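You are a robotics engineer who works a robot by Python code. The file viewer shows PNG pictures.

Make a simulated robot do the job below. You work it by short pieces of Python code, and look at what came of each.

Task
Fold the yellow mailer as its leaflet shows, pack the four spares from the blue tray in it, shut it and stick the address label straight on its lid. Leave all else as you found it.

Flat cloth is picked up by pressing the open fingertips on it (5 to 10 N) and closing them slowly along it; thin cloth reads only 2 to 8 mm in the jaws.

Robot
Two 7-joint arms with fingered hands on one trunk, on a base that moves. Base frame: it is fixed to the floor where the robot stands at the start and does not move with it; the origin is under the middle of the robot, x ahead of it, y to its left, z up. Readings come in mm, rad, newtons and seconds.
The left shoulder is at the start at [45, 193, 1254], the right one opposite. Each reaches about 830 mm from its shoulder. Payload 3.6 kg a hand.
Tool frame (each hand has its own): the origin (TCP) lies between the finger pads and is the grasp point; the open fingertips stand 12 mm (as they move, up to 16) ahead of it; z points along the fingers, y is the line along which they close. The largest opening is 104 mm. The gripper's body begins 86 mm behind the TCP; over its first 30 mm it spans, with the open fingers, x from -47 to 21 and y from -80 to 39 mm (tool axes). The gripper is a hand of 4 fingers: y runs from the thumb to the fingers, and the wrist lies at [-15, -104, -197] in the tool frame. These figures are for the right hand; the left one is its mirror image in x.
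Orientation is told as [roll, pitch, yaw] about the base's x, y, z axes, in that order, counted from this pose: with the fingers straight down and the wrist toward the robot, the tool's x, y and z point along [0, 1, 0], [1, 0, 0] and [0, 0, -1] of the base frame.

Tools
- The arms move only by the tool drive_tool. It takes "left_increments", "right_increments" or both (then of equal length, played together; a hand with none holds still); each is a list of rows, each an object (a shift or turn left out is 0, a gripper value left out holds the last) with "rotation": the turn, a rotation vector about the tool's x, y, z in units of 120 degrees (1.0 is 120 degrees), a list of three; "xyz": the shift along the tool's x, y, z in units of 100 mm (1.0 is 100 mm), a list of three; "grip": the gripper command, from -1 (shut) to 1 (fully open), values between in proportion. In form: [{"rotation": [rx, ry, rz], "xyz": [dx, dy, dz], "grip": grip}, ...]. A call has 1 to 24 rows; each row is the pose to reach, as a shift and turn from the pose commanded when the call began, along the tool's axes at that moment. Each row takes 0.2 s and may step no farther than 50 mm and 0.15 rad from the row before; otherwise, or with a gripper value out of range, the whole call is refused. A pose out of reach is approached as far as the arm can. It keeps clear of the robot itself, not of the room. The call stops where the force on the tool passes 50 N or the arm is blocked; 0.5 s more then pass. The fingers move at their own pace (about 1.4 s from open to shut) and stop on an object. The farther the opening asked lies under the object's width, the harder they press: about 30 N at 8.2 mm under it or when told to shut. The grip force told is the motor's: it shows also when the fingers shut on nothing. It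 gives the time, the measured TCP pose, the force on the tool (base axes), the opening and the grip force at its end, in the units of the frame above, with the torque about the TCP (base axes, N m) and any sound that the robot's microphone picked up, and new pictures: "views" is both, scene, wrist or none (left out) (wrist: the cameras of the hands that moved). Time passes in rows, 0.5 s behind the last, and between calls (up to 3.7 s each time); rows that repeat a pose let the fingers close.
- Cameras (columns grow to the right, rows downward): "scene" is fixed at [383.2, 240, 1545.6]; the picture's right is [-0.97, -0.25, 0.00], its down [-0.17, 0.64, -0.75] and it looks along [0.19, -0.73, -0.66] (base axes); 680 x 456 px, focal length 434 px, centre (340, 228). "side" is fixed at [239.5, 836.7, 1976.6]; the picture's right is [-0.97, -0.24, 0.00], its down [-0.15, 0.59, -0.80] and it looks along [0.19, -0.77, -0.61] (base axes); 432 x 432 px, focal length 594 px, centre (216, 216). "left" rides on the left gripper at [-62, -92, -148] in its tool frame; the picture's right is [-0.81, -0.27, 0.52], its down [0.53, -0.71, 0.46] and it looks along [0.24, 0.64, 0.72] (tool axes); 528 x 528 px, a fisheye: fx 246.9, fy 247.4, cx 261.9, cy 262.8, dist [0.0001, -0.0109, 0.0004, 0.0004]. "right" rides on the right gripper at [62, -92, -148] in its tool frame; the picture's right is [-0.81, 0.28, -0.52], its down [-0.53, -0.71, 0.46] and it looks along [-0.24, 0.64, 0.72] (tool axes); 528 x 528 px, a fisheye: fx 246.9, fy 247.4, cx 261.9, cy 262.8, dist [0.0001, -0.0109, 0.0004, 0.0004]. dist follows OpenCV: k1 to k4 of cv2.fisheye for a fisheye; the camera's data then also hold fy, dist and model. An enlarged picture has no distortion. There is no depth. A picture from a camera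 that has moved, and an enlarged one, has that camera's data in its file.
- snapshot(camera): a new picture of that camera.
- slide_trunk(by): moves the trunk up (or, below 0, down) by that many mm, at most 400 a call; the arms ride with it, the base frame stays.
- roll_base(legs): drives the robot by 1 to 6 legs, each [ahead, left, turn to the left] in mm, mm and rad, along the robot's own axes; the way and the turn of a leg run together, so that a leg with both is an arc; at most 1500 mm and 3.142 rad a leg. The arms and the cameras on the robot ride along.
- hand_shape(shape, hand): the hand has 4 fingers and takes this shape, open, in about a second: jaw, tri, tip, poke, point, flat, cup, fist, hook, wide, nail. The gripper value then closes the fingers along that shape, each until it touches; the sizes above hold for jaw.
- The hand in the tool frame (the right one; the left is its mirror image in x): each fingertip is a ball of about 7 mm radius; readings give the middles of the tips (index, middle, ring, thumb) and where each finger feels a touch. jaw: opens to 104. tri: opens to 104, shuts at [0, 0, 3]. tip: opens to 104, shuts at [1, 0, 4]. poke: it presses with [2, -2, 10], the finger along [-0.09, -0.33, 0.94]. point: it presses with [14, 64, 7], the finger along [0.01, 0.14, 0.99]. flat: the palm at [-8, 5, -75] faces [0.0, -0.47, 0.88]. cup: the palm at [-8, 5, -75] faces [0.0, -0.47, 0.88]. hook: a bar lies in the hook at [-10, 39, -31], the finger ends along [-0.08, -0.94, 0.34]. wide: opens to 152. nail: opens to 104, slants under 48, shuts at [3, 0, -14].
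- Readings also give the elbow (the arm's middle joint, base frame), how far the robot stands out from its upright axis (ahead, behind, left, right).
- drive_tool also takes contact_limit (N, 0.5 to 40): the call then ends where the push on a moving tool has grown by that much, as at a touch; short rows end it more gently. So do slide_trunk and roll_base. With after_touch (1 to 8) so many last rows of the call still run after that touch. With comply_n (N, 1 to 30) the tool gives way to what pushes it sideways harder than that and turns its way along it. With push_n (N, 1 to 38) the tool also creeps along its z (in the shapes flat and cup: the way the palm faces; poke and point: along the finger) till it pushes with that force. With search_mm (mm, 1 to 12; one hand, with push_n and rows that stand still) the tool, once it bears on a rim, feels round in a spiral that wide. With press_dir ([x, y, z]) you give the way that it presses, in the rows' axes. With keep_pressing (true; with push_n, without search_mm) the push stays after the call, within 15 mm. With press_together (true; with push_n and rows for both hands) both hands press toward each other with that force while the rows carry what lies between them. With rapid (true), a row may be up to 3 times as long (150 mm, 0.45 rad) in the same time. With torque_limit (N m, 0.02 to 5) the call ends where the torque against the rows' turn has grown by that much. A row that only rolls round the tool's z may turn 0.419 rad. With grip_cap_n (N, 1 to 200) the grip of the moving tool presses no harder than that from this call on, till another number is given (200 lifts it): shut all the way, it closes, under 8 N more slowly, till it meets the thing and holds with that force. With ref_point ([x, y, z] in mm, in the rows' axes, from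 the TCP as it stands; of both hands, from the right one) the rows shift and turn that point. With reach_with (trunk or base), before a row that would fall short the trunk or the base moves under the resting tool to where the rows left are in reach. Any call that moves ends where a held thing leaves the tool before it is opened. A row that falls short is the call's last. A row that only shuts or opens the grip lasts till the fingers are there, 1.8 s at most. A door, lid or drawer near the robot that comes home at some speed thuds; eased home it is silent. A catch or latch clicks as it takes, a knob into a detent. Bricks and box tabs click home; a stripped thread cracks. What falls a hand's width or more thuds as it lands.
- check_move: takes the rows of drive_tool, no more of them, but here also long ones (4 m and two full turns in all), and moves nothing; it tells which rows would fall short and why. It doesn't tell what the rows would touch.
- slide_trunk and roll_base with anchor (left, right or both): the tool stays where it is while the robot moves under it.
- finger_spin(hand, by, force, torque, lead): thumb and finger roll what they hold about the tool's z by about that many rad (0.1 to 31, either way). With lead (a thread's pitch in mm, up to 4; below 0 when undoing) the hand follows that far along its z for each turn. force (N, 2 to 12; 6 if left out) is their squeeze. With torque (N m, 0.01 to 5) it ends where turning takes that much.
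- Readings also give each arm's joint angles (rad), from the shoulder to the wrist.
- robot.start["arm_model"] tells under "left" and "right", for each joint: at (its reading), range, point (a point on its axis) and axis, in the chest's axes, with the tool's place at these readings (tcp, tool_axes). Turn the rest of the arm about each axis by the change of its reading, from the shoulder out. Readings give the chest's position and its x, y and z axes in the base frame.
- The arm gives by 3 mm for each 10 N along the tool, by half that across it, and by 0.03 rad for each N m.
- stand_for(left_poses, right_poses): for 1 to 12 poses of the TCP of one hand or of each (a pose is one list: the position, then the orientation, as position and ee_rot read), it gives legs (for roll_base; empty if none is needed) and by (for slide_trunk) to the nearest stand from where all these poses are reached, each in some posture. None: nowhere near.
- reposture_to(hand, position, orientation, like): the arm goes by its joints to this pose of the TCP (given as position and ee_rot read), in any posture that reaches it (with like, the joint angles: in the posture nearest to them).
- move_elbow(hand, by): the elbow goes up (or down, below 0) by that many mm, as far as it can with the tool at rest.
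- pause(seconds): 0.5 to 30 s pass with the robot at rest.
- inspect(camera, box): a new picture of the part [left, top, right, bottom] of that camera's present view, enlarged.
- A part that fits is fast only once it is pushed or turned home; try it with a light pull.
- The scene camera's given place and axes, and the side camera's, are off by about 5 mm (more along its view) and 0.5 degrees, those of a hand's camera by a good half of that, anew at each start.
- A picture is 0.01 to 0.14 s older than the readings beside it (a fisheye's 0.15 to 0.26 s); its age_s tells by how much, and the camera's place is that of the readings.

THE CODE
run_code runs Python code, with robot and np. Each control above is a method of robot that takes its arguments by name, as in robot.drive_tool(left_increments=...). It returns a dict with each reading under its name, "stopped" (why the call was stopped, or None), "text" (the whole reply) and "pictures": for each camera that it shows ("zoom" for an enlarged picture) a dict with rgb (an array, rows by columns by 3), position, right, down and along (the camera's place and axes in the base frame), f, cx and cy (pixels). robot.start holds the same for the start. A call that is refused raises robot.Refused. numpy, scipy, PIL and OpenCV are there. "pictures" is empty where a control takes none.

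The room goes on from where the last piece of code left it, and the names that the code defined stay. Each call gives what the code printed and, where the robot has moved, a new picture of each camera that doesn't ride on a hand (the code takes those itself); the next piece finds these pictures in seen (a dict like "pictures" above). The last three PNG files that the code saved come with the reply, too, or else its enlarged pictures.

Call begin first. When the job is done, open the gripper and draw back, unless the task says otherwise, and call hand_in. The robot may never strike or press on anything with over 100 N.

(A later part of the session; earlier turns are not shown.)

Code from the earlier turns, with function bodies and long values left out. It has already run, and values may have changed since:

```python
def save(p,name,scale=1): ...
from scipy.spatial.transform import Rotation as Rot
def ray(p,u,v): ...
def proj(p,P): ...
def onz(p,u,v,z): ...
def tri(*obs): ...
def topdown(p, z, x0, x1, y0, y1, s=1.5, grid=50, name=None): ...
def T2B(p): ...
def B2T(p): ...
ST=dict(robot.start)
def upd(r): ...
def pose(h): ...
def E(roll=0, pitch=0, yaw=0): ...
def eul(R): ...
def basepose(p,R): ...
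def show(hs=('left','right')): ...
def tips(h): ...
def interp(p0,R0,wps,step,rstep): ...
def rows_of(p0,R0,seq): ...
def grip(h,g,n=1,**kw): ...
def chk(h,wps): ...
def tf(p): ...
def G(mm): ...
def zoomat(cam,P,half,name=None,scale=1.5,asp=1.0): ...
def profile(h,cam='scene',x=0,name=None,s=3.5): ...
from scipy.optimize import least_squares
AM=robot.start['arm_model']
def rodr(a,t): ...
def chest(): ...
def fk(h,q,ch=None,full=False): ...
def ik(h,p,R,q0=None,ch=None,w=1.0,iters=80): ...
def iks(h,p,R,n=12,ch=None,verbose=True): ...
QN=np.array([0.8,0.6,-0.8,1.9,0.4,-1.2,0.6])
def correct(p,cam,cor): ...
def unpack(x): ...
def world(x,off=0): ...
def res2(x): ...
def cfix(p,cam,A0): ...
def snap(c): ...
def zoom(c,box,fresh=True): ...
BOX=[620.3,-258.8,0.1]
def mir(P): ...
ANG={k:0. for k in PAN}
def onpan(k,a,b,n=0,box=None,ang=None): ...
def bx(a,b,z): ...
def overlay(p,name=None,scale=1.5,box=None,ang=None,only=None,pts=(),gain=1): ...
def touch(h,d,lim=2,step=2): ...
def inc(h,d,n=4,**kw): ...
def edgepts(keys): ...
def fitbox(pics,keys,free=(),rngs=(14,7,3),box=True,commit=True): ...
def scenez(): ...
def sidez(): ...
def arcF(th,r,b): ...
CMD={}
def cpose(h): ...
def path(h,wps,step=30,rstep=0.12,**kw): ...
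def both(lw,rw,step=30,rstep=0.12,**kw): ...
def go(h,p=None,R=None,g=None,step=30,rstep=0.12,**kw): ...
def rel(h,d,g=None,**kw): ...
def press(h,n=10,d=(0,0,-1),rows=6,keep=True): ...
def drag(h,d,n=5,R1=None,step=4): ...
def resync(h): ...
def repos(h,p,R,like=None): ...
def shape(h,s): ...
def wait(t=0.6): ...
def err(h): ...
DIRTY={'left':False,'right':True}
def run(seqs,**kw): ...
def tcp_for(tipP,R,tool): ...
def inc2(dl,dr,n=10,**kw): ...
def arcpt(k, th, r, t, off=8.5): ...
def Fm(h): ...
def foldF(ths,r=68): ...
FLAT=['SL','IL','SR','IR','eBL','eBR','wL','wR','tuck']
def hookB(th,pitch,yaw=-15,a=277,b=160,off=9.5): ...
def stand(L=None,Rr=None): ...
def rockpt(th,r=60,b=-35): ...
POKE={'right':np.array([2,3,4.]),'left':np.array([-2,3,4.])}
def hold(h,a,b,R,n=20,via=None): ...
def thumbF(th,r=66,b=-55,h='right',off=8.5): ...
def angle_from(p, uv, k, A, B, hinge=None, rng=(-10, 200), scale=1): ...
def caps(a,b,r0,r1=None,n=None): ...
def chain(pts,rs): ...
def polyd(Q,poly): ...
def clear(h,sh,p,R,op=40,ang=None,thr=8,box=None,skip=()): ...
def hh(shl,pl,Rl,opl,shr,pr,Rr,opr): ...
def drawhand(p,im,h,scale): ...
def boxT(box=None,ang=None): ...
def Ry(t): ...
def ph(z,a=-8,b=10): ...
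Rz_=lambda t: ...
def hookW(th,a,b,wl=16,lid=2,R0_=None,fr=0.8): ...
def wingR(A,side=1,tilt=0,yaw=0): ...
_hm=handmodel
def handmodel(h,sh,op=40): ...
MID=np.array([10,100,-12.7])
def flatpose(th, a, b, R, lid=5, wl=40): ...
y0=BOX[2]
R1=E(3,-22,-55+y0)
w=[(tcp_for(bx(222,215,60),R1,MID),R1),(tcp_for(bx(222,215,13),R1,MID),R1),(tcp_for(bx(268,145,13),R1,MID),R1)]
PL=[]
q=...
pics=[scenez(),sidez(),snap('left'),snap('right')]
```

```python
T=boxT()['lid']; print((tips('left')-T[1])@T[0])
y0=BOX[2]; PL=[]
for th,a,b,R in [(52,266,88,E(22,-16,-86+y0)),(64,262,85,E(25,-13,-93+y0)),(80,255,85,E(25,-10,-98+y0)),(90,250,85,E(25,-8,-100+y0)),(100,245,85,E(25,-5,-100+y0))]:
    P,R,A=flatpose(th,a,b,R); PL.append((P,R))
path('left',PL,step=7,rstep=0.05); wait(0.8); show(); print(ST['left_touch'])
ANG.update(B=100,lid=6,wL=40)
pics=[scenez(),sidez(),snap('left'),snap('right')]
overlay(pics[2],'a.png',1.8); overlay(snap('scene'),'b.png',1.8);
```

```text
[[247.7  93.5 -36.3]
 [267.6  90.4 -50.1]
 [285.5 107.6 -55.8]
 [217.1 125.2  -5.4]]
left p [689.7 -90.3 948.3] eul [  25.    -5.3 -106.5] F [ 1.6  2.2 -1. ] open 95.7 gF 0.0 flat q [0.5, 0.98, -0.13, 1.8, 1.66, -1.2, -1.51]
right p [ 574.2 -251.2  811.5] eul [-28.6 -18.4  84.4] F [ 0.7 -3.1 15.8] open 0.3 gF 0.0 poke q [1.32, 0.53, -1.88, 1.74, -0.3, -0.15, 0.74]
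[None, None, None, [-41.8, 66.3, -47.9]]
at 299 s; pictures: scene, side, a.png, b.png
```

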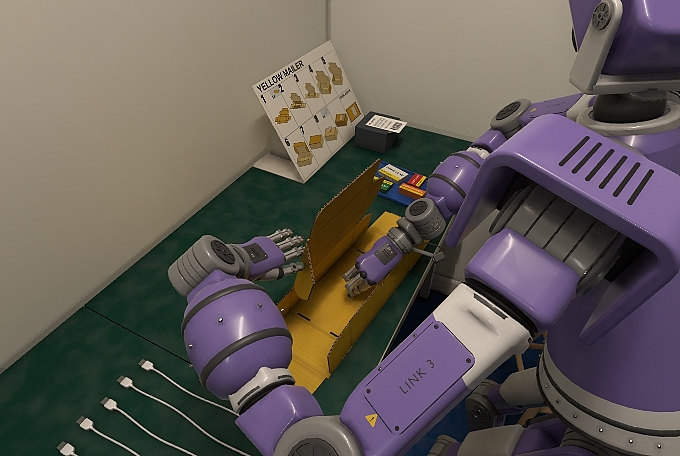

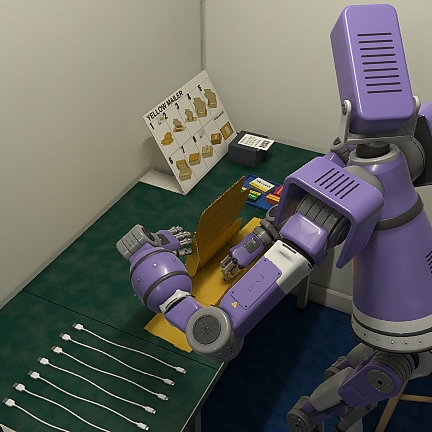

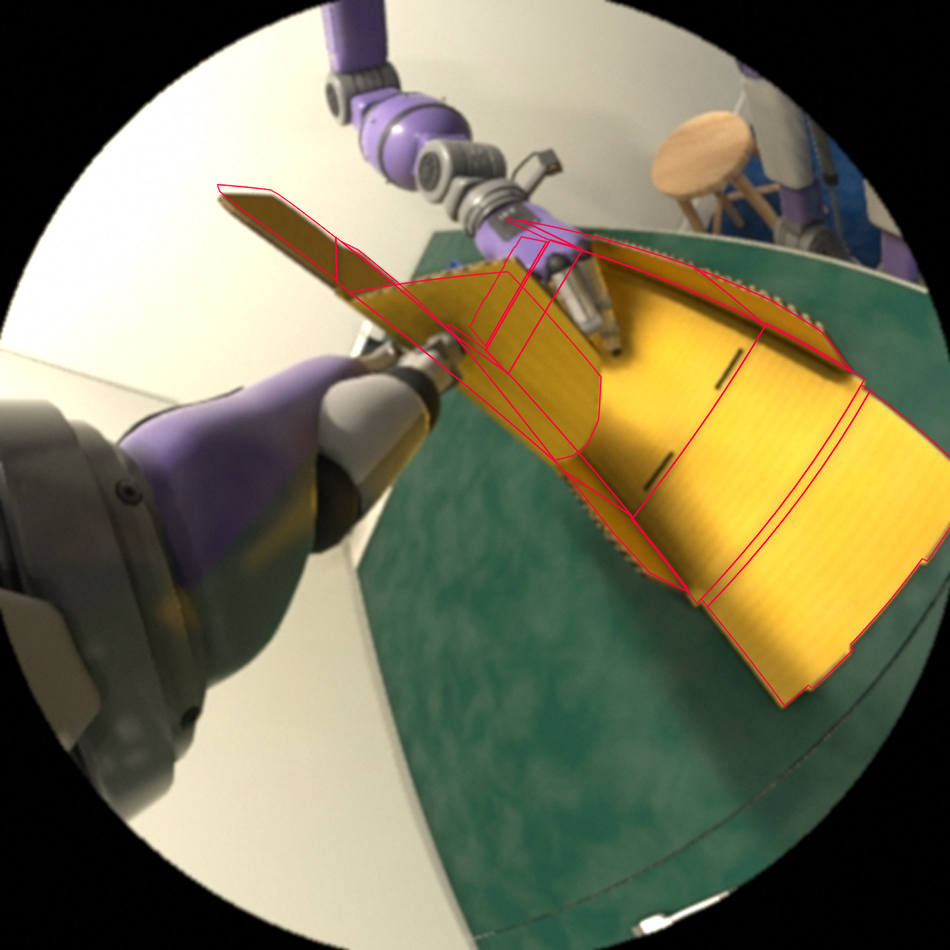

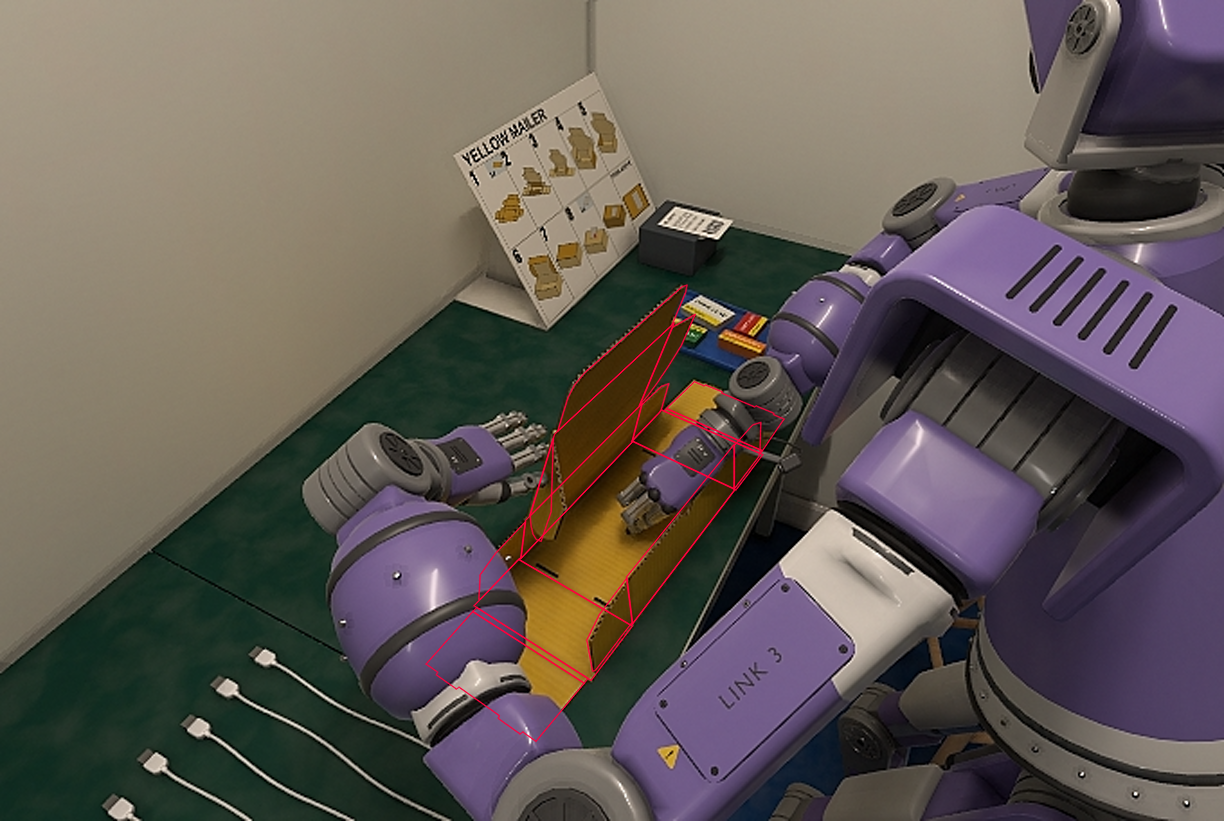

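```python
PL=[]
for th,a,b,R in [(108,238,85,E(22,-3,-104+y0)),(116,230,85,E(20,0,-106+y0)),(123,225,85,E(18,0,-108+y0))]:
    P,R,A=flatpose(th,a,b,R); PL.append((P,R)); print(clear('right','poke',*pose('right'),ang=A,thr=12),clear('left','flat',P,R,ang=A),ik('left',P,R)[1:3])
path('left',PL,step=6,rstep=0.05); wait(3); show(); print(ST['left_touch'],ST['right_touch'])
ANG.update(B=122,lid=6,wL=40)
overlay(snap('left'),'a.png',1.8)
PL=[]
for th,a,b,R in [(112,230,85,E(20,0,-106+y0)),(100,238,85,E(22,-3,-104+y0)),(88,245,85,E(22,-3,-104+y0)),(74,245,85,E(22,-3,-104+y0))]:
    P,R,A=flatpose(th,a,b,R); PL.append((P,R))
path('left',PL,step=8,rstep=0.05); wait(1); show(); print(ST['left_touch'])
ANG.update(B=88,lid=0,wL=38)
Lp=snap('left'); overlay(Lp,'b.png',1.8); overlay(snap('scene'),'c.png',1.8);
```

```text
{'palm-F': -1, 'wrist-F': 1, 'wrist-eFR': 11, 'index-base': 11, 'index-F': 7, 'itip-base': -2, 'itip-table': 0, 'thumb-F': 5} {'index-lid': 0, 'index-wL': 3, 'thumb-wL': 0} (np.float64(0.002415550751608506), np.float64(0.6832691932286881))
{'palm-F': -1, 'wrist-F': 1, 'wrist-eFR': 11, 'index-base': 11, 'index-F': 7, 'itip-base': -2, 'itip-table': 0, 'thumb-F': 5} {'index-lid': 0, 'index-wL': 5, 'thumb-wL': 5} (np.float64(0.002201564995077284), np.float64(0.6344203273128808))
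{'palm-F': -1, 'palm-lid': 6, 'wrist-F': 1, 'wrist-lid': 5, 'wrist-eFR': 11, 'wrist-wR': 1, 'index-base': 11, 'index-F': 7, 'itip-base': -2, 'itip-table': 0, 'curl-lid': 8, 'thumb-F': 5} {'index-lid': 0, 'index-wL': 6} (np.float64(0.002300359521996077), np.float64(0.6360350089730851))
left p [639.9 -86.9 919.9] eul [  18.2   -0.3 -114.3] F [ 0.5 -0.3 -0.1] open 0.0 gF 0.2 flat q [0.46, 1.02, -0.2, 1.87, 1.64, -1.29, -1.52]
right p [ 574.1 -251.3  811.4] eul [-28.6 -18.4  84.4] F [ 0.5 -2.8 15.1] open 0.3 gF 0.1 poke q [1.32, 0.53, -1.88, 1.74, -0.3, -0.15, 0.74]
[[-16.8, 98.9, -22.9], None, None, None] [[3.5, 6.3, 11.6], None, None, None]
left p [ 772.9 -103.2  934.6] eul [  22.2   -3.  -110.8] F [-0.6  0.6 -0.3] open 96.1 gF 0.0 flat q [0.94, 0.78, -0.36, 1.33, 1.57, -1.42, -1.7]
right p [ 574.1 -251.2  811.4] eul [-28.6 -18.4  84.4] F [ 1.  -3.2 15. ] open 0.3 gF 0.0 poke q [1.32, 0.53, -1.88, 1.74, -0.3, -0.15, 0.74]
None
at 310 s; pictures: scene, side, a.png, b.png, c.png
```

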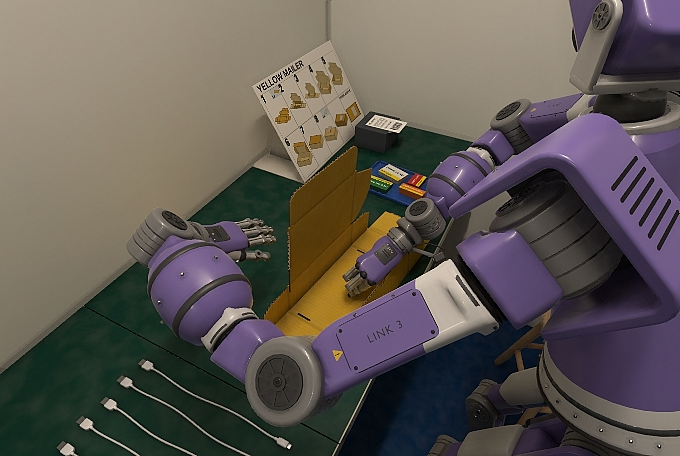

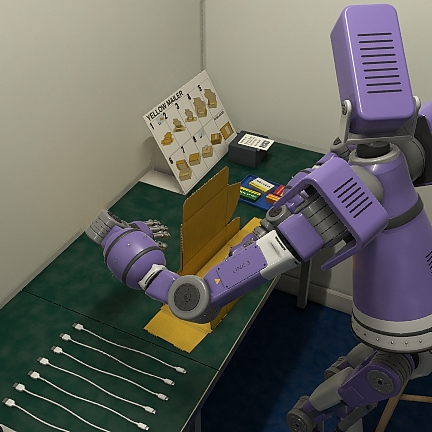

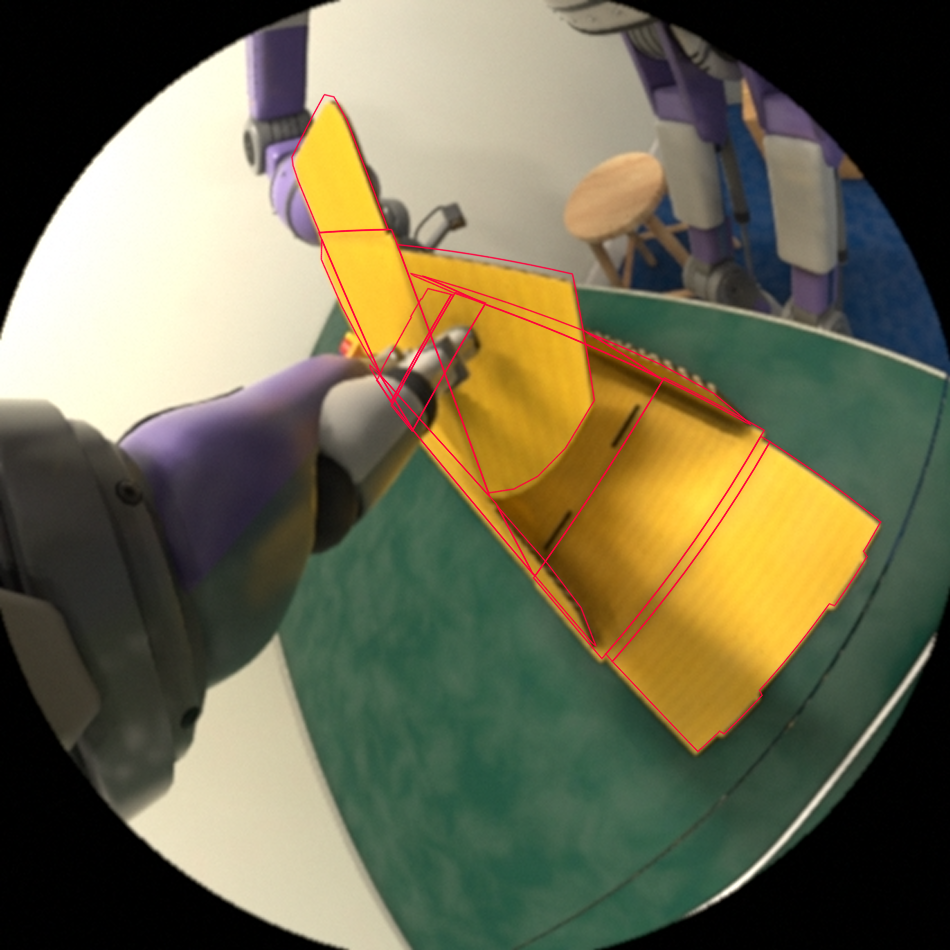

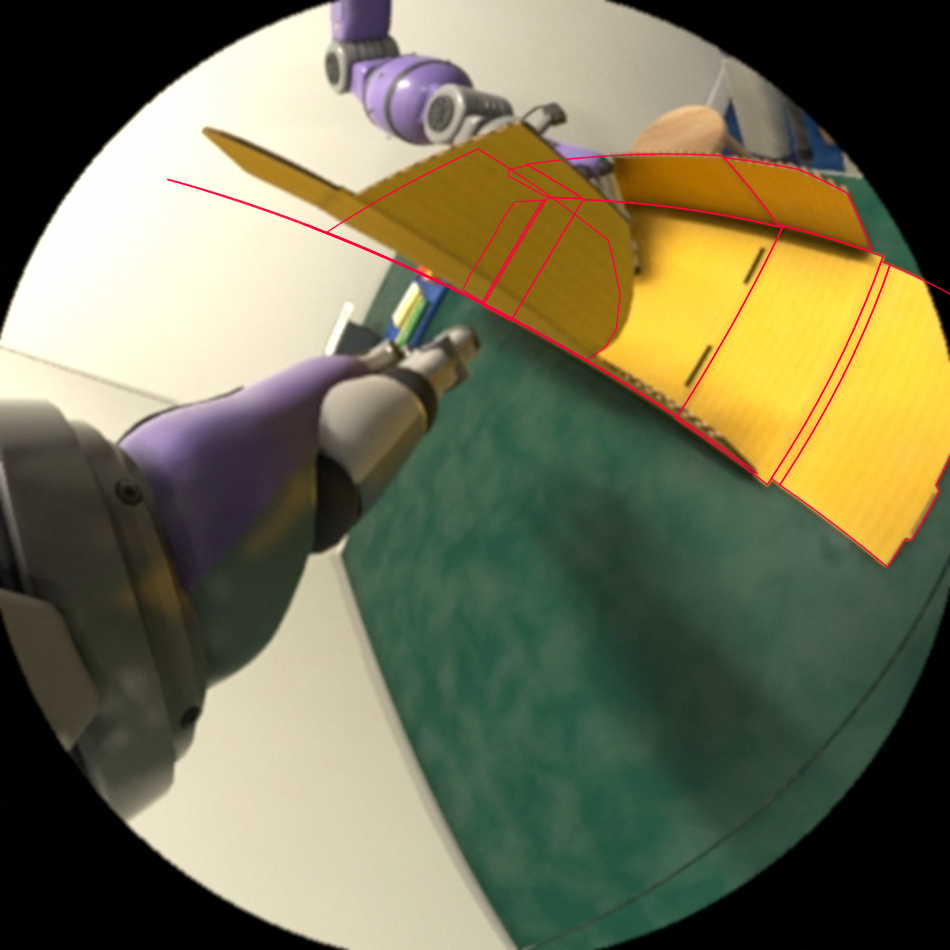

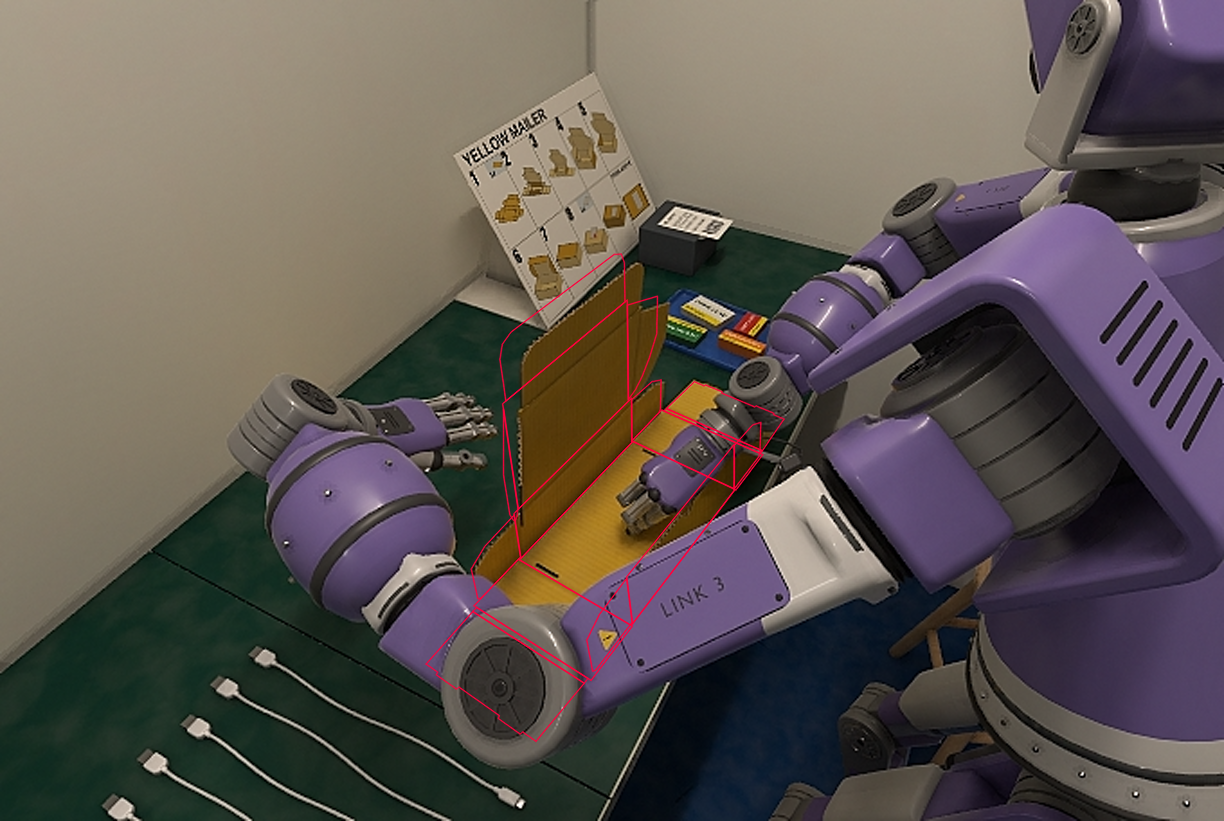

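```python
def fitpts(obs,free,box=False,commit=True):
    # obs: (pic,(u,v),scale,panel,A[,B])  A: flat corner; with B: pixel lies on the edge A-B
    x0=np.array(list(BOX)+[ANG[k] for k in free],float)
    RS=[ray(o[0],(o[1][0]+.5)/o[2]-.5,(o[1][1]+.5)/o[2]-.5) for o in obs]
    def rs(x):
        T=boxT(x[:3],dict(zip(free,x[3:]))); out=[]
        for o,(c,d) in zip(obs,RS):
            R,t=T[o[3]]; a=R@[*o[4],0]+t
            if len(o)>5:
                n=np.cross(d,R@[*o[5],0]+t-a); out.append([(a-c)@n/np.linalg.norm(n)])
            else: out.append((a-c)-d*((a-c)@d))
        out.append((x-x0)*np.r_[[0.02 if box else 30]*3,[0.005]*len(free)])
        return np.concatenate(out)
    s=least_squares(rs,x0); print('fit',s.x[:3],dict(zip(free,np.round(s.x[3:],1).tolist())),'max res',round(float(np.abs(s.fun).max()),1))
    if commit:
        BOX[:]=s.x[:3]
        for k,v in zip(free,s.x[3:]): ANG[k]=float(v)
    return s.x
fitpts([(Lp,(520,123),1.8,'wL',(282,181.5)),(Lp,(637,240),1.8,'wL',(225,181.5),(197,164)),(Lp,(355,194),1.8,'lid',(308,113)),(Lp,(205,131),1.8,'tuck',(385,90),(385,-90)),(Lp,(596,356),1.8,'B',(158,117)),(Lp,(722,156),1.8,'F',(-157.5,120.5))],['B','lid','wL','F'])
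def wingR2(A,side=1):
    Rw=boxT(ang=A)['wL' if side==1 else 'wR'][0]; y=-Rw[:,2]; z=-side*Rw[:,1]; return np.stack([np.cross(y,z),y,z],1)
def wp(A,r=50,a=250,back=0,side=1,turn=0):
    R=wingR2(A,side); R=R@rodr(np.array([1.,0,0]),np.radians(turn)); return onpan('wL' if side==1 else 'wR',a,side*(113+r+back),0,ang=A),R
q=None
for A,bk in(({},50),({},0),({'B':78},0),({'B':87,'wL':-14},0)):
    P,R=wp(A,back=bk); print(P,eul(R)); o=iks('left',P,R,n=4)
show('left')
```

```text
fit [ 581.5 -260.6   -6.6] {'B': 91.0, 'lid': 3.0, 'wL': 35.3, 'F': 97.4} max res 4.7
[617.5 -68.8 969.2] [-92.3  -3.3  28.7]
   0 [-0.18, -0.0, 0.54, 2.01, 1.95, -0.65, -0.12] margin 0.4 elbow [153.4 -14.5 970.7]
[ 641.4 -112.7  971.2] [-92.3  -3.3  28.7]
   0 [-0.14, 0.04, 0.38, 2.02, 1.88, -0.48, -0.11] margin 0.44 elbow [169.   -9.9 965.3]
[ 680.  -117.2  975.1] [-84.8   7.3  29. ]
   0 [0.08, 1.2, -0.53, 2.1, 2.03, 0.63, 0.55] margin 0.41 elbow [ 344.3  214.1 1125.8]
   2 [-0.1, 0.33, 0.23, 2.1, -2.19, 0.34, -2.08] margin 0.41 elbow [211.2  66.2 977. ]
[ 694.7 -111.2  973.4] [-90.   -0.  -20.6]
   0 [0.49, 0.45, 0.33, 1.26, 1.93, -1.44, -0.0] margin 0.57 elbow [383.5  56.4 985.8]
left p [ 772.9 -103.2  934.6] eul [  22.2   -3.  -110.8] F [-0.6  0.6 -0.3] open 96.1 gF 0.0 flat q [0.94, 0.78, -0.36, 1.33, 1.57, -1.42, -1.7]
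at 310 s; pictures: none, as the robot has not moved
```

```python
def wtop(A,up=0,side=1,a=268,b=160,tilt=-10):
    k='wL' if side==1 else 'wR'; Rw=boxT(ang=A)[k][0]; y=-Rw[:,2]; z=-Rw[:,0]; R=np.stack([np.cross(y,z),y,z],1)
    R=R@rodr(np.array([0,1.,0]),np.radians(tilt*side))
    return onpan(k,a+up,side*b,0,ang=A),R
go('left',[740,-20,1010],E(10,-5,-80),step=20); shape('left','jaw')
P,R=wtop({},55,tilt=0); print(P,eul(R))
w=[([700,-30,1070],E(0,-5,-30),G(45)),(P,R),wtop({},0,tilt=0)]
for p_,R_,_ in interp(*cpose('left'),w,25,0.3): 
    c=clear('left','jaw',p_,R_,45,thr=12)
    if c: print(p_,c)
print(chk('left',w+[wtop({'B':80},tilt=0),wtop({'B':87,'wL':-14},tilt=0)]))
```

```text
[ 637.7 -114.7 1044.2] [-2.3 -3.3 28.7]
every row is in reach
left fingertips at the last pose, as now bent (base frame): [[694.0, -299.0, 987.0], [706.0, -287.0, 987.0], [717.0, -274.0, 991.0], [600.0, -232.0, 990.0]]
at 313 s; pictures: scene, side
```

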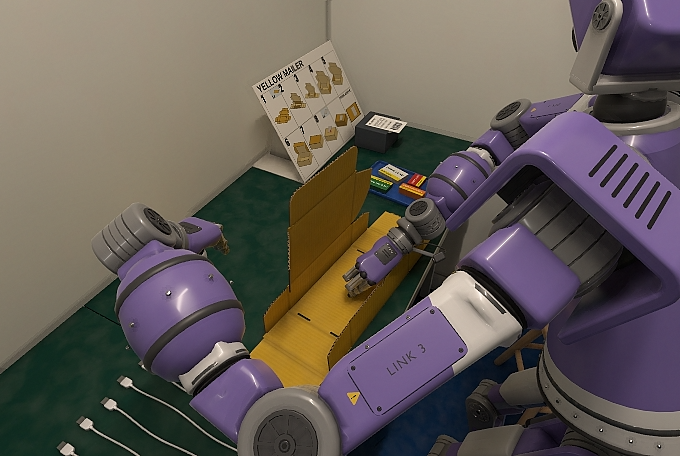

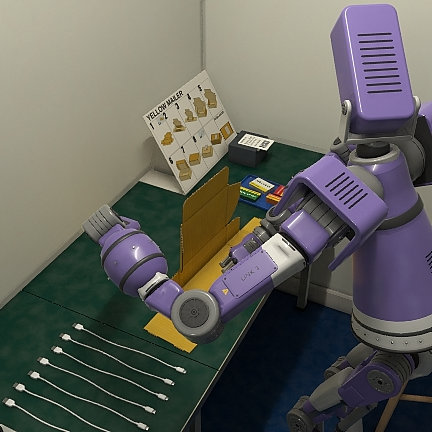

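```python
path('left',w[:2],step=20); err('left'); path('left',w[2:],step=10); err('left')
z=zoomat('left',pose('left')[0],70,'a.png')
r=grip('left',-1,grip_cap_n=8); print(r.get('left_touch'))
path('left',[wtop(A,tilt=0) for A in({'B':88,'wL':22},{'B':85,'wL':10},{'B':83,'wL':-3},{'B':81,'wL':-14})],step=4,rstep=0.05); wait(1.5); show('left')
path('left',[wtop({'B':87,'wL':-4},tilt=0)],step=4,rstep=0.05)
grip('left',G(45)); ANG.update(B=87,wL=-2)
path('left',[wtop({},55,tilt=0)],step=12)
go('left',[640,60,1000],E(0,-15,-70),step=25)
Lp=snap('left'); overlay(Lp,'b.png',1.8); SC=snap('scene'); overlay(SC,'c.png',1.8);
```

```text
left meas-cmd [ 2.  -1.  -0.2]
left meas-cmd [ 0.8 -2.6 -2.9]
[[-6.3, 0.8, 3.0], [11.1, 0.0, 4.2], [21.4, -0.7, 1.2], [0.5, -2.0, 2.2]]
left p [ 714.8 -117.4  987.2] eul [ -1.4   5.8 -20.5] F [-0.9  3.9 -3. ] open 0.1 gF 8.1 jaw q [1.46, 1.18, -1.25, 2.0, 1.02, -1.15, 0.8]
at 334 s; pictures: scene, side, a.png, b.png, c.png
```

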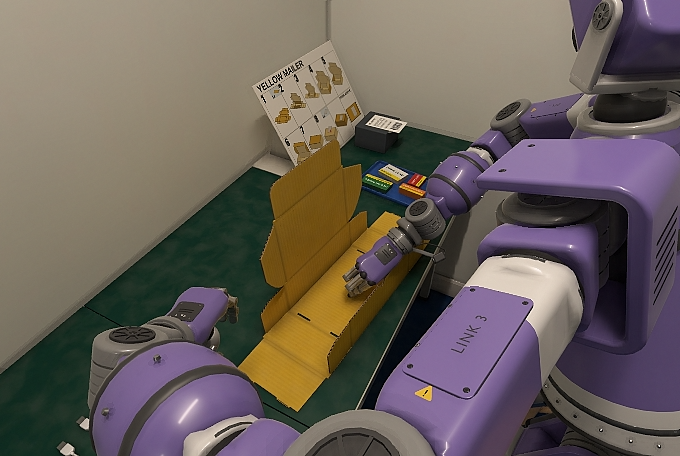

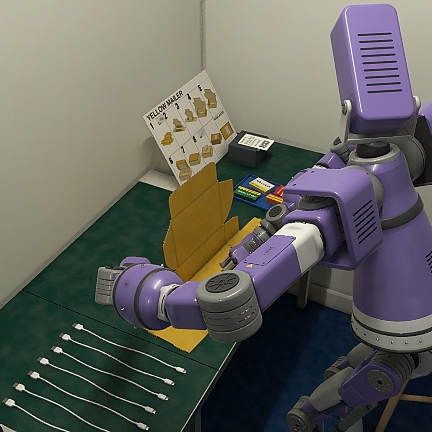

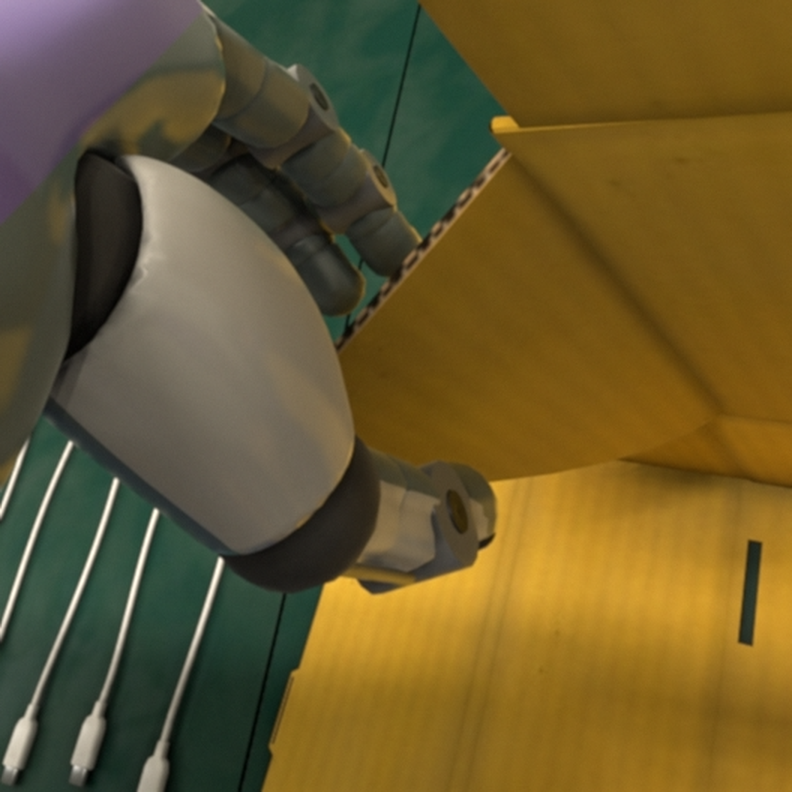

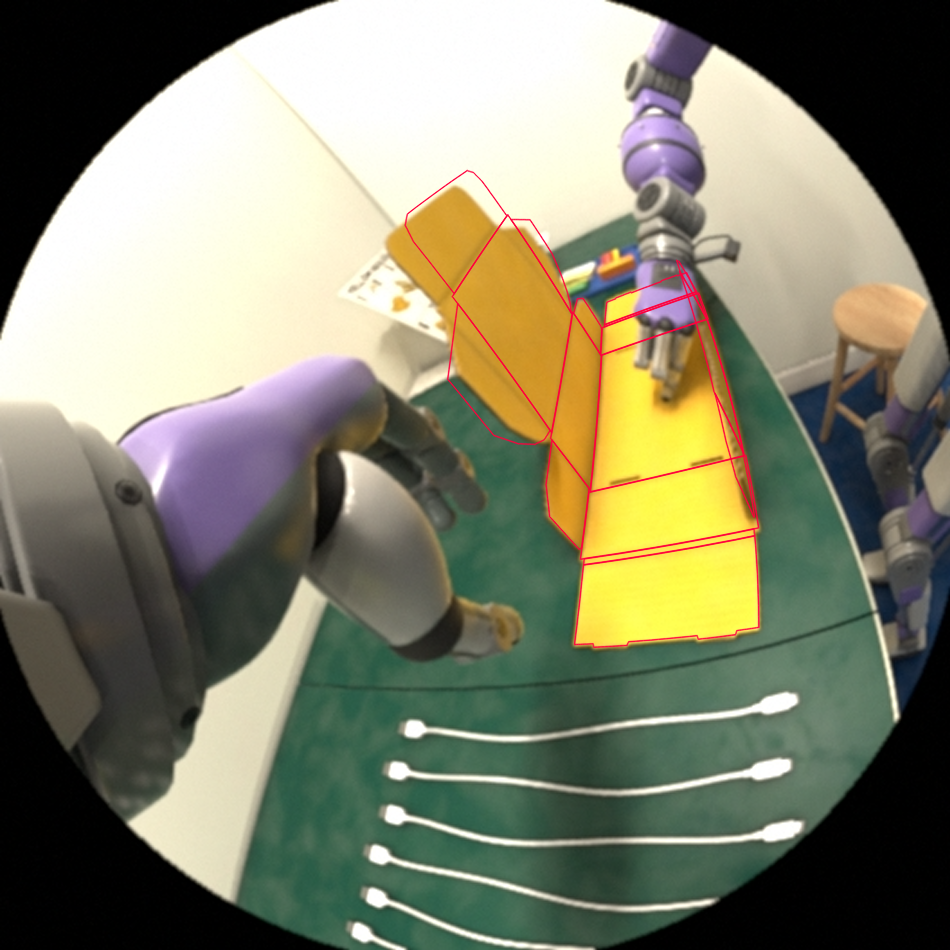

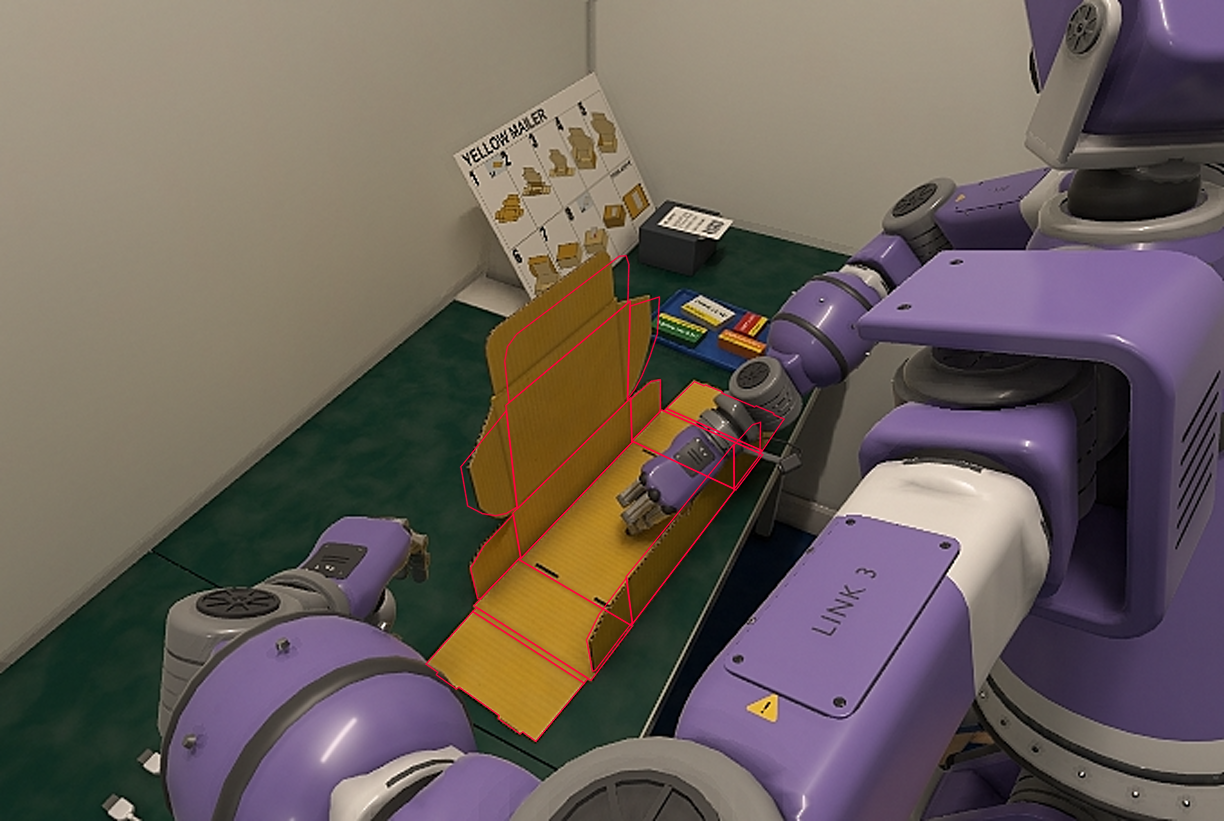

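```python
fitpts([(SC,(650,295),1.8,'wR',(282,-181.5)),(SC,(496,396),1.8,'lid',(313,113)),(SC,(470,457),1.8,'wL',(282,181.5)),(SC,(474,495),1.8,'wL',(225,181.5)),(Lp,(455,188),1.8,'tuck',(385,90),(385,-90)),(Lp,(549,431),1.8,'B',(158,117)),(Lp,(546,512),1.8,'eBL',(139,195.3)),(Lp,(722,392),1.8,'F',(-157.5,120.5),(-157.5,-120))],['B','lid','wL','F'])
y0=BOX[2]
def earpose(k,phi,R,h,r=60,z=15,A=None,off=8.5):
    s=1 if k[2]=='L' else -1; f=1 if k[1]=='B' else -1
    A={**(A or {}),k:phi}
    return tcp_for(onpan(k,f*(79+z),s*(120.5+r),-off,ang=A),R,POKE[h]),R,A
def plan_ear(k,h,sched,A=None,verbose=True):
    out=[];q=None
    for phi,ro,pi,ya,off in sched:
        P,R,A2=earpose(k,phi,E(ro,pi,ya+BOX[2]),h,A=A,off=off); out.append((P,R))
        if verbose:
            q,e,mg,pts=ik(h,P,R,q if q is not None else QN); o='right' if h=='left' else 'left'
            args=[ST[o+'_shape'],*pose(o),ST[o+'_opening']]; me=['poke',P,R,0]
            print(phi,P,clear(h,'poke',P,R,ang=A2,thr=6),'ik',round(e),round(mg,2),pts[3],'hh',hh(*(me+args if h=='left' else args+me)))
    return out
SF=[(0,0,-42,-50,25),(0,0,-42,-50,8.5),(25,0,-42,-55,8.5),(50,0,-42,-65,8.5),(75,0,-42,-75,8.5),(100,0,-42,-85,8.5),(126,0,-42,-95,8.5)]
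WF=plan_ear('eFL','left',SF,{'F':92})
SB=[(0,0,-30,-92,25),(0,0,-30,-92,8.5),(25,0,-35,-90,8.5),(50,0,-40,-85,8.5),(75,0,-42,-80,8.5),(100,0,-42,-75,8.5),(126,0,-42,-70,8.5)]
WB=plan_ear('eBL','left',SB)
```

```text
fit [ 581.4 -260.6   -6.7] {'B': 85.7, 'lid': -1.4, 'wL': 12.5, 'F': 92.4} max res 8.9
0 [498.8 -64.  819.3] {'curl-eFL': 6} ik 0 0.63 [ 199.6  195.7 1094.3] hh 157
0 [515.1 -66.  818.8] {'index-eFL': 5, 'itip-eFL': 0, 'curl-eFL': -8} ik 0 0.68 [ 213.8  196.9 1090.3] hh 154
25 [541.3 -71.  817.8] {'index-eFL': 6, 'itip-eFL': 1, 'curl-eFL': -4} ik 0 0.82 [ 263.2  205.9 1093.8] hh 144
50 [563.4 -86.4 817. ] {'itip-eFL': 0, 'itip-SL': 6, 'curl-eFL': -1} ik 0 0.95 [ 321.8  202.6 1094.7] hh 126
75 [ 577.  -109.5  816.5] {'index-eFL': 6, 'itip-eFL': 1, 'itip-SL': 5, 'curl-eFL': 1} ik 0 1.07 [ 362.3  185.7 1084.9] hh 102
100 [ 579.6 -136.   816.3] {'index-eFL': 5, 'itip-base': 5, 'itip-eFL': 1, 'itip-SL': 6, 'curl-eFL': 4} ik 0 0.95 [ 395.9  164.4 1075.9] hh 75
126 [ 570.4 -161.8  816.6] {'index-eFL': 4, 'itip-base': 5, 'itip-eFL': 1} ik 0 0.85 [ 423.9  143.2 1071.4] hh 46
0 [709.5 -89.3 817.6] {} ik 0 0.35 [ 497.4   44.6 1061.9] hh 173
0 [693.2 -87.4 818.8] {'index-eBL': -9, 'itip-eBL': -3, 'thumb-eBL': -1} ik 0 0.39 [ 470.6   66.7 1047. ] hh 163
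25 [666.9 -86.2 820.3] {'index-eBL': -4, 'itip-eBL': -1, 'curl-eBL': 6} ik 0 0.39 [ 437.7   81.5 1029.1] hh 152
50 [642.4 -96.  821.6] {'index-eBL': 2, 'itip-eBL': 1, 'curl-eBL': 6} ik 0 0.44 [ 393.1   85.6 1005.3] hh 134
75 [ 624.4 -115.2  822.6] {'index-eBL': 4, 'itip-eBL': 0, 'curl-eBL': 5} ik 0 0.53 [351.8  79.4 986.3] hh 109
100 [ 616.1 -140.1  822.9] {'index-eBL': 6, 'itip-eBL': 0, 'curl-eBL': 3} ik 0 0.64 [320.9  66.6 973.1] hh 84
126 [ 619.6 -167.   822.4] {'itip-eBL': 1, 'curl-eBL': -1} ik 0 0.76 [304.1  49.4 963.6] hh 62
at 334 s; pictures: none, as the robot has not moved
```

```python
def earpose(k,phi,R,h,r=60,z=15,A=None,off=8.5):
    s=1 if k[2]=='L' else -1; f=1 if k[1]=='B' else -1
    A={**(A or {}),k:phi}
    return tcp_for(onpan(k,f*(79+z),s*(120.5+r),-off,ang=A),R,POKE[h]),R,A
def plan_ear(k,h,sched,A=None,verbose=True,z=15):
    out=[];q=None
    for phi,ro,pi,ya,off,r in sched:
        P,R,A2=earpose(k,phi,E(ro,pi,ya+BOX[2]),h,A=A,off=off,r=r,z=z); out.append((P,R))
        if verbose:
            q,e,mg,pts=ik(h,P,R,q if q is not None else QN); o='right' if h=='left' else 'left'
            args=[ST[o+'_shape'],*pose(o),ST[o+'_opening']]; me=['poke',P,R,0]
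            print(phi,P,clear(h,'poke',P,R,ang=A2,thr=4),'ik',round(e),round(mg,2),pts[3],'hh',hh(*(me+args if h=='left' else args+me)))
    return out
SF=[(0,-5,-46,-30,25,63),(0,-5,-46,-30,8.5,63),(15,-5,-46,-38,8.5,63),(30,-3,-46,-47,8.5,62),(50,0,-45,-58,8.5,60),(75,0,-44,-72,8.5,60),(100,0,-44,-85,8.5,60),(113,0,-44,-90,8.5,60),(126,0,-44,-95,8.5,60)]
WF=plan_ear('eFL','left',SF)
shape('left','poke')
w=[([520,10,930],E(0,-35,-50)),(WF[0][0]+[-15,15,50],WF[0][1]),WF[0]]
print(chk('left',w+WF[1:]))
```

```text
0 [497.8 -61.5 819. ] {} ik 0 0.62 [ 108.9  100.3 1044.9] hh 163
0 [514.1 -63.4 818.3] {'itip-eFL': 0, 'curl-eFL': -2} ik 0 0.66 [ 120.2  100.4 1036.5] hh 157
15 [531.3 -65.  817.6] {'itip-eFL': 1, 'curl-eFL': 0} ik 0 0.75 [ 158.2  124.5 1032.3] hh 151
30 [546.8 -71.7 817. ] {'itip-eFL': 0, 'curl-eFL': 1} ik 0 0.84 [ 197.7  144.5 1032.8] hh 142
50 [562.8 -86.4 816.5] {'itip-eFL': 1, 'curl-eFL': 3} ik 0 0.93 [ 248.9  164.9 1040.9] hh 126
75 [ 576.8 -109.5  816. ] {'itip-eFL': 1, 'curl-eFL': 4} ik 0 1.02 [ 325.3  172.2 1053.5] hh 104
100 [ 579.7 -136.   815.8] {'itip-eFL': 0} ik 0 0.88 [ 384.7  156.5 1059.6] hh 76
113 [ 576.5 -149.4  815.8] {'itip-eFL': 0} ik 0 0.85 [ 407.8  148.6 1065.2] hh 62
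126 [ 570.5 -161.8  816.1] {'itip-eFL': 0} ik 0 0.81 [ 424.8  139.  1067.6] hh 47
left hand would fall short: row 2, 3, 4, 5, 6, 7, 8, 9, 10, 11 (row 2: joint 2, 3 at its end (1 is at the shoulder); short by 66.0 mm and 0.192 rad; another posture of the arm reaches the last pose; with reach_with the robot looks for a place from which the rows are in reach)
left fingertips at the last pose, as now bent (base frame): [[515.0, -286.0, 817.0], [541.0, -257.0, 849.0], [558.0, -258.0, 850.0], [518.0, -254.0, 844.0]]
at 335 s; pictures: scene, side
```

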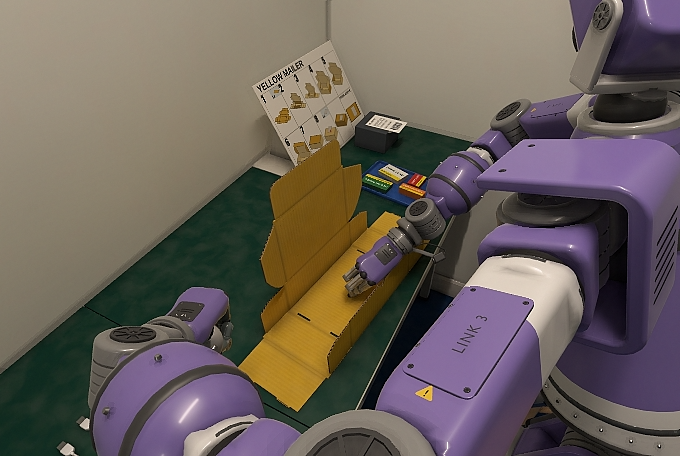

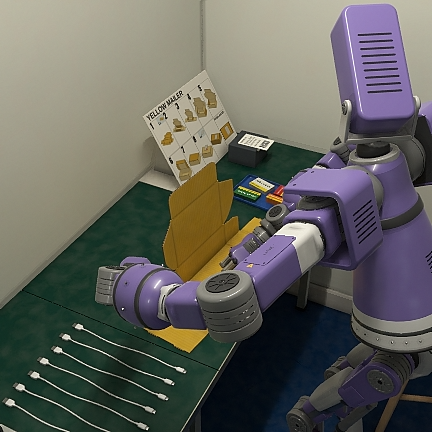

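```python
def ikfix(h,p,R,q3,q0,ch=None):
    lim=np.array(AM[h]['range']); q=np.array(q0,float); q[2]=q3; idx=[0,1,3,4,5,6]
    for it in range(60):
        pp,RR,pts,axs=fk(h,q,ch,True); e=np.r_[(p-pp)/300,Rot.from_matrix(R@RR.T).as_rotvec()]
        if np.linalg.norm(e)<1e-4: break
        J=np.vstack([np.cross(axs,pp-pts).T/300,axs.T])[:,idx]; dq=J.T@np.linalg.solve(J@J.T+1e-4*np.eye(6),e); n=np.abs(dq).max()
        q[idx]+=dq*min(1,0.3/n); q=np.clip(q,lim[:,0],lim[:,1])
    return q,np.linalg.norm(e)*300,np.minimum(q-lim[:,0],lim[:,1]-q).min(),pts
def family(h,p,R,q0=None,pr=True):
    out=[]
    for q3 in(-1.3,-1.0,-0.7,-0.4,-0.1,0.2):
        q,e,mg,pts=ikfix(h,np.asarray(p,float),R,q3,QN if q0 is None else q0)
        if e<1:
            out.append((q,mg,pts[3]))
            if pr: print([round(float(x),2) for x in q],round(mg,2),pts[3])
    return out
def reposq(h,p,R,q):
    P,O=basepose(p,R); r=upd(robot.reposture_to(hand=h,position=P,orientation=O,like=[float(x) for x in q]))
    if r['stopped']: print('STOPPED',r['stopped'])
    CMD[h]=None; DIRTY[h]=False; show(h); return r
show('left')
o=family('left',[530,30,940],E(0,-35,-50))
```

```text
left p [641.5  58.6 997.4] eul [  0.2 -15.3 -69.8] F [-1.2 -0.3 -0.3] open 0.1 gF 0.1 poke q [1.52, 1.75, -1.56, 1.73, 2.59, -0.88, -1.52]
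at 335 s; pictures: none, as the robot has not moved
```

```python
for P,R in [([540,10,900],E(0,-40,-50)),WF[0],WF[4],WF[-1]]:
    print(P); o=family('left',P,R,q0=[0.2,0.8,-0.5,2.0,0.3,-0.3,0.0])
```

```text
[540, 10, 900]
[-0.4, 1.75, -0.7, 1.93, -1.97, -1.13, 2.99] 0.02 [ 397.8  225.2 1268.7]
[497.8 -61.5 819. ]
[0.18, 1.28, -1.3, 1.83, -1.92, -1.12, 2.73] 0.27 [ 342.5  220.4 1138.6]
[-0.06, 1.25, -1.0, 1.83, -2.0, -1.04, 2.77] 0.23 [ 319.8  223.6 1135.6]
[-0.29, 1.18, -0.7, 1.83, -2.11, -0.94, 2.83] 0.17 [ 290.   224.5 1130.3]
[-0.47, 1.04, -0.4, 1.83, -2.32, -0.8, 2.97] 0.04 [ 246.4  218.5 1119.6]
[562.8 -86.4 816.5]
[0.52, 1.26, -1.3, 1.59, 0.63, 0.89, 0.16] 0.93 [ 380.5  206.9 1135.1]
[0.29, 1.22, -1.0, 1.59, 0.49, 0.84, 0.25] 0.93 [ 360.4  209.3 1124.8]
[0.08, 1.15, -0.7, 1.59, 0.3, 0.8, 0.39] 0.93 [ 335.5  208.8 1110.5]
[-0.08, 1.03, -0.4, 1.59, -0.0, 0.78, 0.61] 0.93 [ 302.3  201.3 1088.3]
[-0.17, 0.82, -0.1, 1.59, -0.43, 0.83, 0.93] 0.93 [ 260.3  176.5 1052.9]
[-0.15, 0.53, 0.2, 1.59, -0.91, 1.02, 1.23] 0.93 [ 223.7  120.7 1005.9]
[ 570.5 -161.8  816.1]
[0.7, 0.92, -1.0, 1.24, 2.71, -1.2, -2.19] 0.16 [ 423.7  138.6 1066.3]
[0.55, 0.84, -0.7, 1.24, 2.49, -1.27, -2.06] 0.38 [ 401.4  130.  1042.5]
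[0.44, 0.71, -0.4, 1.24, 2.24, -1.38, -1.94] 0.62 [ 378.7  110.7 1015.3]
[0.39, 0.53, -0.1, 1.24, 1.97, -1.55, -1.84] 0.46 [359.4  76.5 987.1]
[0.4, 0.33, 0.2, 1.24, 1.69, -1.76, -1.79] 0.24 [350.3  27.4 964.3]
at 335 s; pictures: none, as the robot has not moved
```

```python
def simq(h,q1,n=12):
    q0=np.array(ST[h+'_joint angles']); worst={}; zs=[]
    for t in np.linspace(0,1,n):
        p,R=fk(h,q0+(np.array(q1)-q0)*t); zs.append(p)
        for k,v in clear(h,ST[h+'_shape'],p,R,ST[h+'_opening'],thr=40).items(): worst[k]=min(v,worst.get(k,99))
    zs=np.array(zs); print('tcp range',zs.min(0),zs.max(0),worst)
Pq,Rq=np.array([640,70,960.]),E(0,-40,-60)
o=family('left',Pq,Rq,q0=[0.3,1.1,-0.5,1.8,0.0,0.8,0.5])
for q,mg,el in o: simq('left',q)
```

```text
[0.73, 1.68, -1.3, 1.54, 0.52, 1.04, 0.66] 0.88 [ 362.4  238.1 1263.9]
[0.38, 1.7, -1.0, 1.54, 0.59, 1.06, 0.61] 0.86 [ 372.2  234.7 1271.6]
[-0.02, 1.76, -0.7, 1.54, 0.71, 1.12, 0.53] 0.81 [ 390.2  227.2 1283.8]
tcp range [640.   58.  938.8] [759.4 203.5 998.4] {}
tcp range [640.   58.  939.1] [758.  206.7 998.4] {}
tcp range [640.   58.  938.7] [753.7 216.8 998.4] {}
at 335 s; pictures: none, as the robot has not moved
```

```python
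def ikz(h,p,R,ez,q0,ch=None):
    lim=np.array(AM[h]['range']); q=np.array(q0,float); p=np.asarray(p,float)
    for it in range(80):
        pp,RR,pts,axs=fk(h,q,ch,True); e=np.r_[(p-pp)/300,Rot.from_matrix(R@RR.T).as_rotvec(),(ez-pts[3][2])/300*0.1]
        Jz=np.zeros(7); Jz[:3]=np.cross(axs[:3],pts[3]-pts[:3])[:,2]/300*0.1
        J=np.vstack([np.cross(axs,pp-pts).T/300,axs.T,Jz]); dq=J.T@np.linalg.solve(J@J.T+1e-5*np.eye(7),e); n=np.abs(dq).max()
        q=np.clip(q+dq*min(1,0.25/max(n,1e-9)),lim[:,0],lim[:,1])
        if n<1e-4: break
    pp,RR,pts,axs=fk(h,q,ch,True)
    return q,np.linalg.norm(p-pp)+300*np.linalg.norm(Rot.from_matrix(R@RR.T).as_rotvec()),np.minimum(q-lim[:,0],lim[:,1]-q).min(),pts
def fq(q): return [round(float(x),2) for x in q]
Pq,Rq=np.array([630,50,920.]),E(0,-40,-60)
for ez in(1050,1100,1150):
    q,e,mg,pts=ikz('left',Pq,Rq,ez,[0,1.0,-0.3,1.6,-0.3,0.8,0.9]); print(fq(q),round(e,1),round(mg,2),pts[3]); simq('left',q)
q,e,mg,pts=ikz('left',Pq,Rq,1110,[0,1.0,-0.3,1.6,-0.3,0.8,0.9])
reposq('left',Pq,Rq,q)
w=[([520,10,900],E(0,-42,-45)),(WF[0][0]+[-15,15,40],WF[0][1]),WF[0]]
print(chk('left',w+WF[1:]))
```

```text
[-0.14, 0.75, 0.54, 1.54, -0.91, 1.18, 1.56] 0.0 0.83 [ 260.8  174.  1050. ]
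tcp range [630. -40. 920.] [ 868.5   68.1 1109.1] {}
[-0.29, 0.95, 0.41, 1.54, -0.59, 1.02, 1.37] 0.0 0.86 [ 267.9  209.7 1100. ]
tcp range [630.   -7.1 920. ] [ 844.4   79.9 1034.3] {}
[-0.44, 1.15, 0.31, 1.54, -0.23, 0.92, 1.11] 0.0 0.71 [ 289.7  232.2 1150. ]
tcp range [630.   26.6 920. ] [817.8  98.1 998.4] {}
left p [628.8  49.7 920.1] eul [ -0.  -40.2 -59.9] F [0.1 0.7 0.4] open 0.1 gF 0.1 poke q [-0.34, 1.0, 0.39, 1.54, -0.51, 0.99, 1.31]
every row is in reach
left fingertips at the last pose, as now bent (base frame): [[519.0, -285.0, 813.0], [544.0, -255.0, 847.0], [562.0, -255.0, 850.0], [529.0, -253.0, 843.0]]
at 340 s; pictures: scene, side
```

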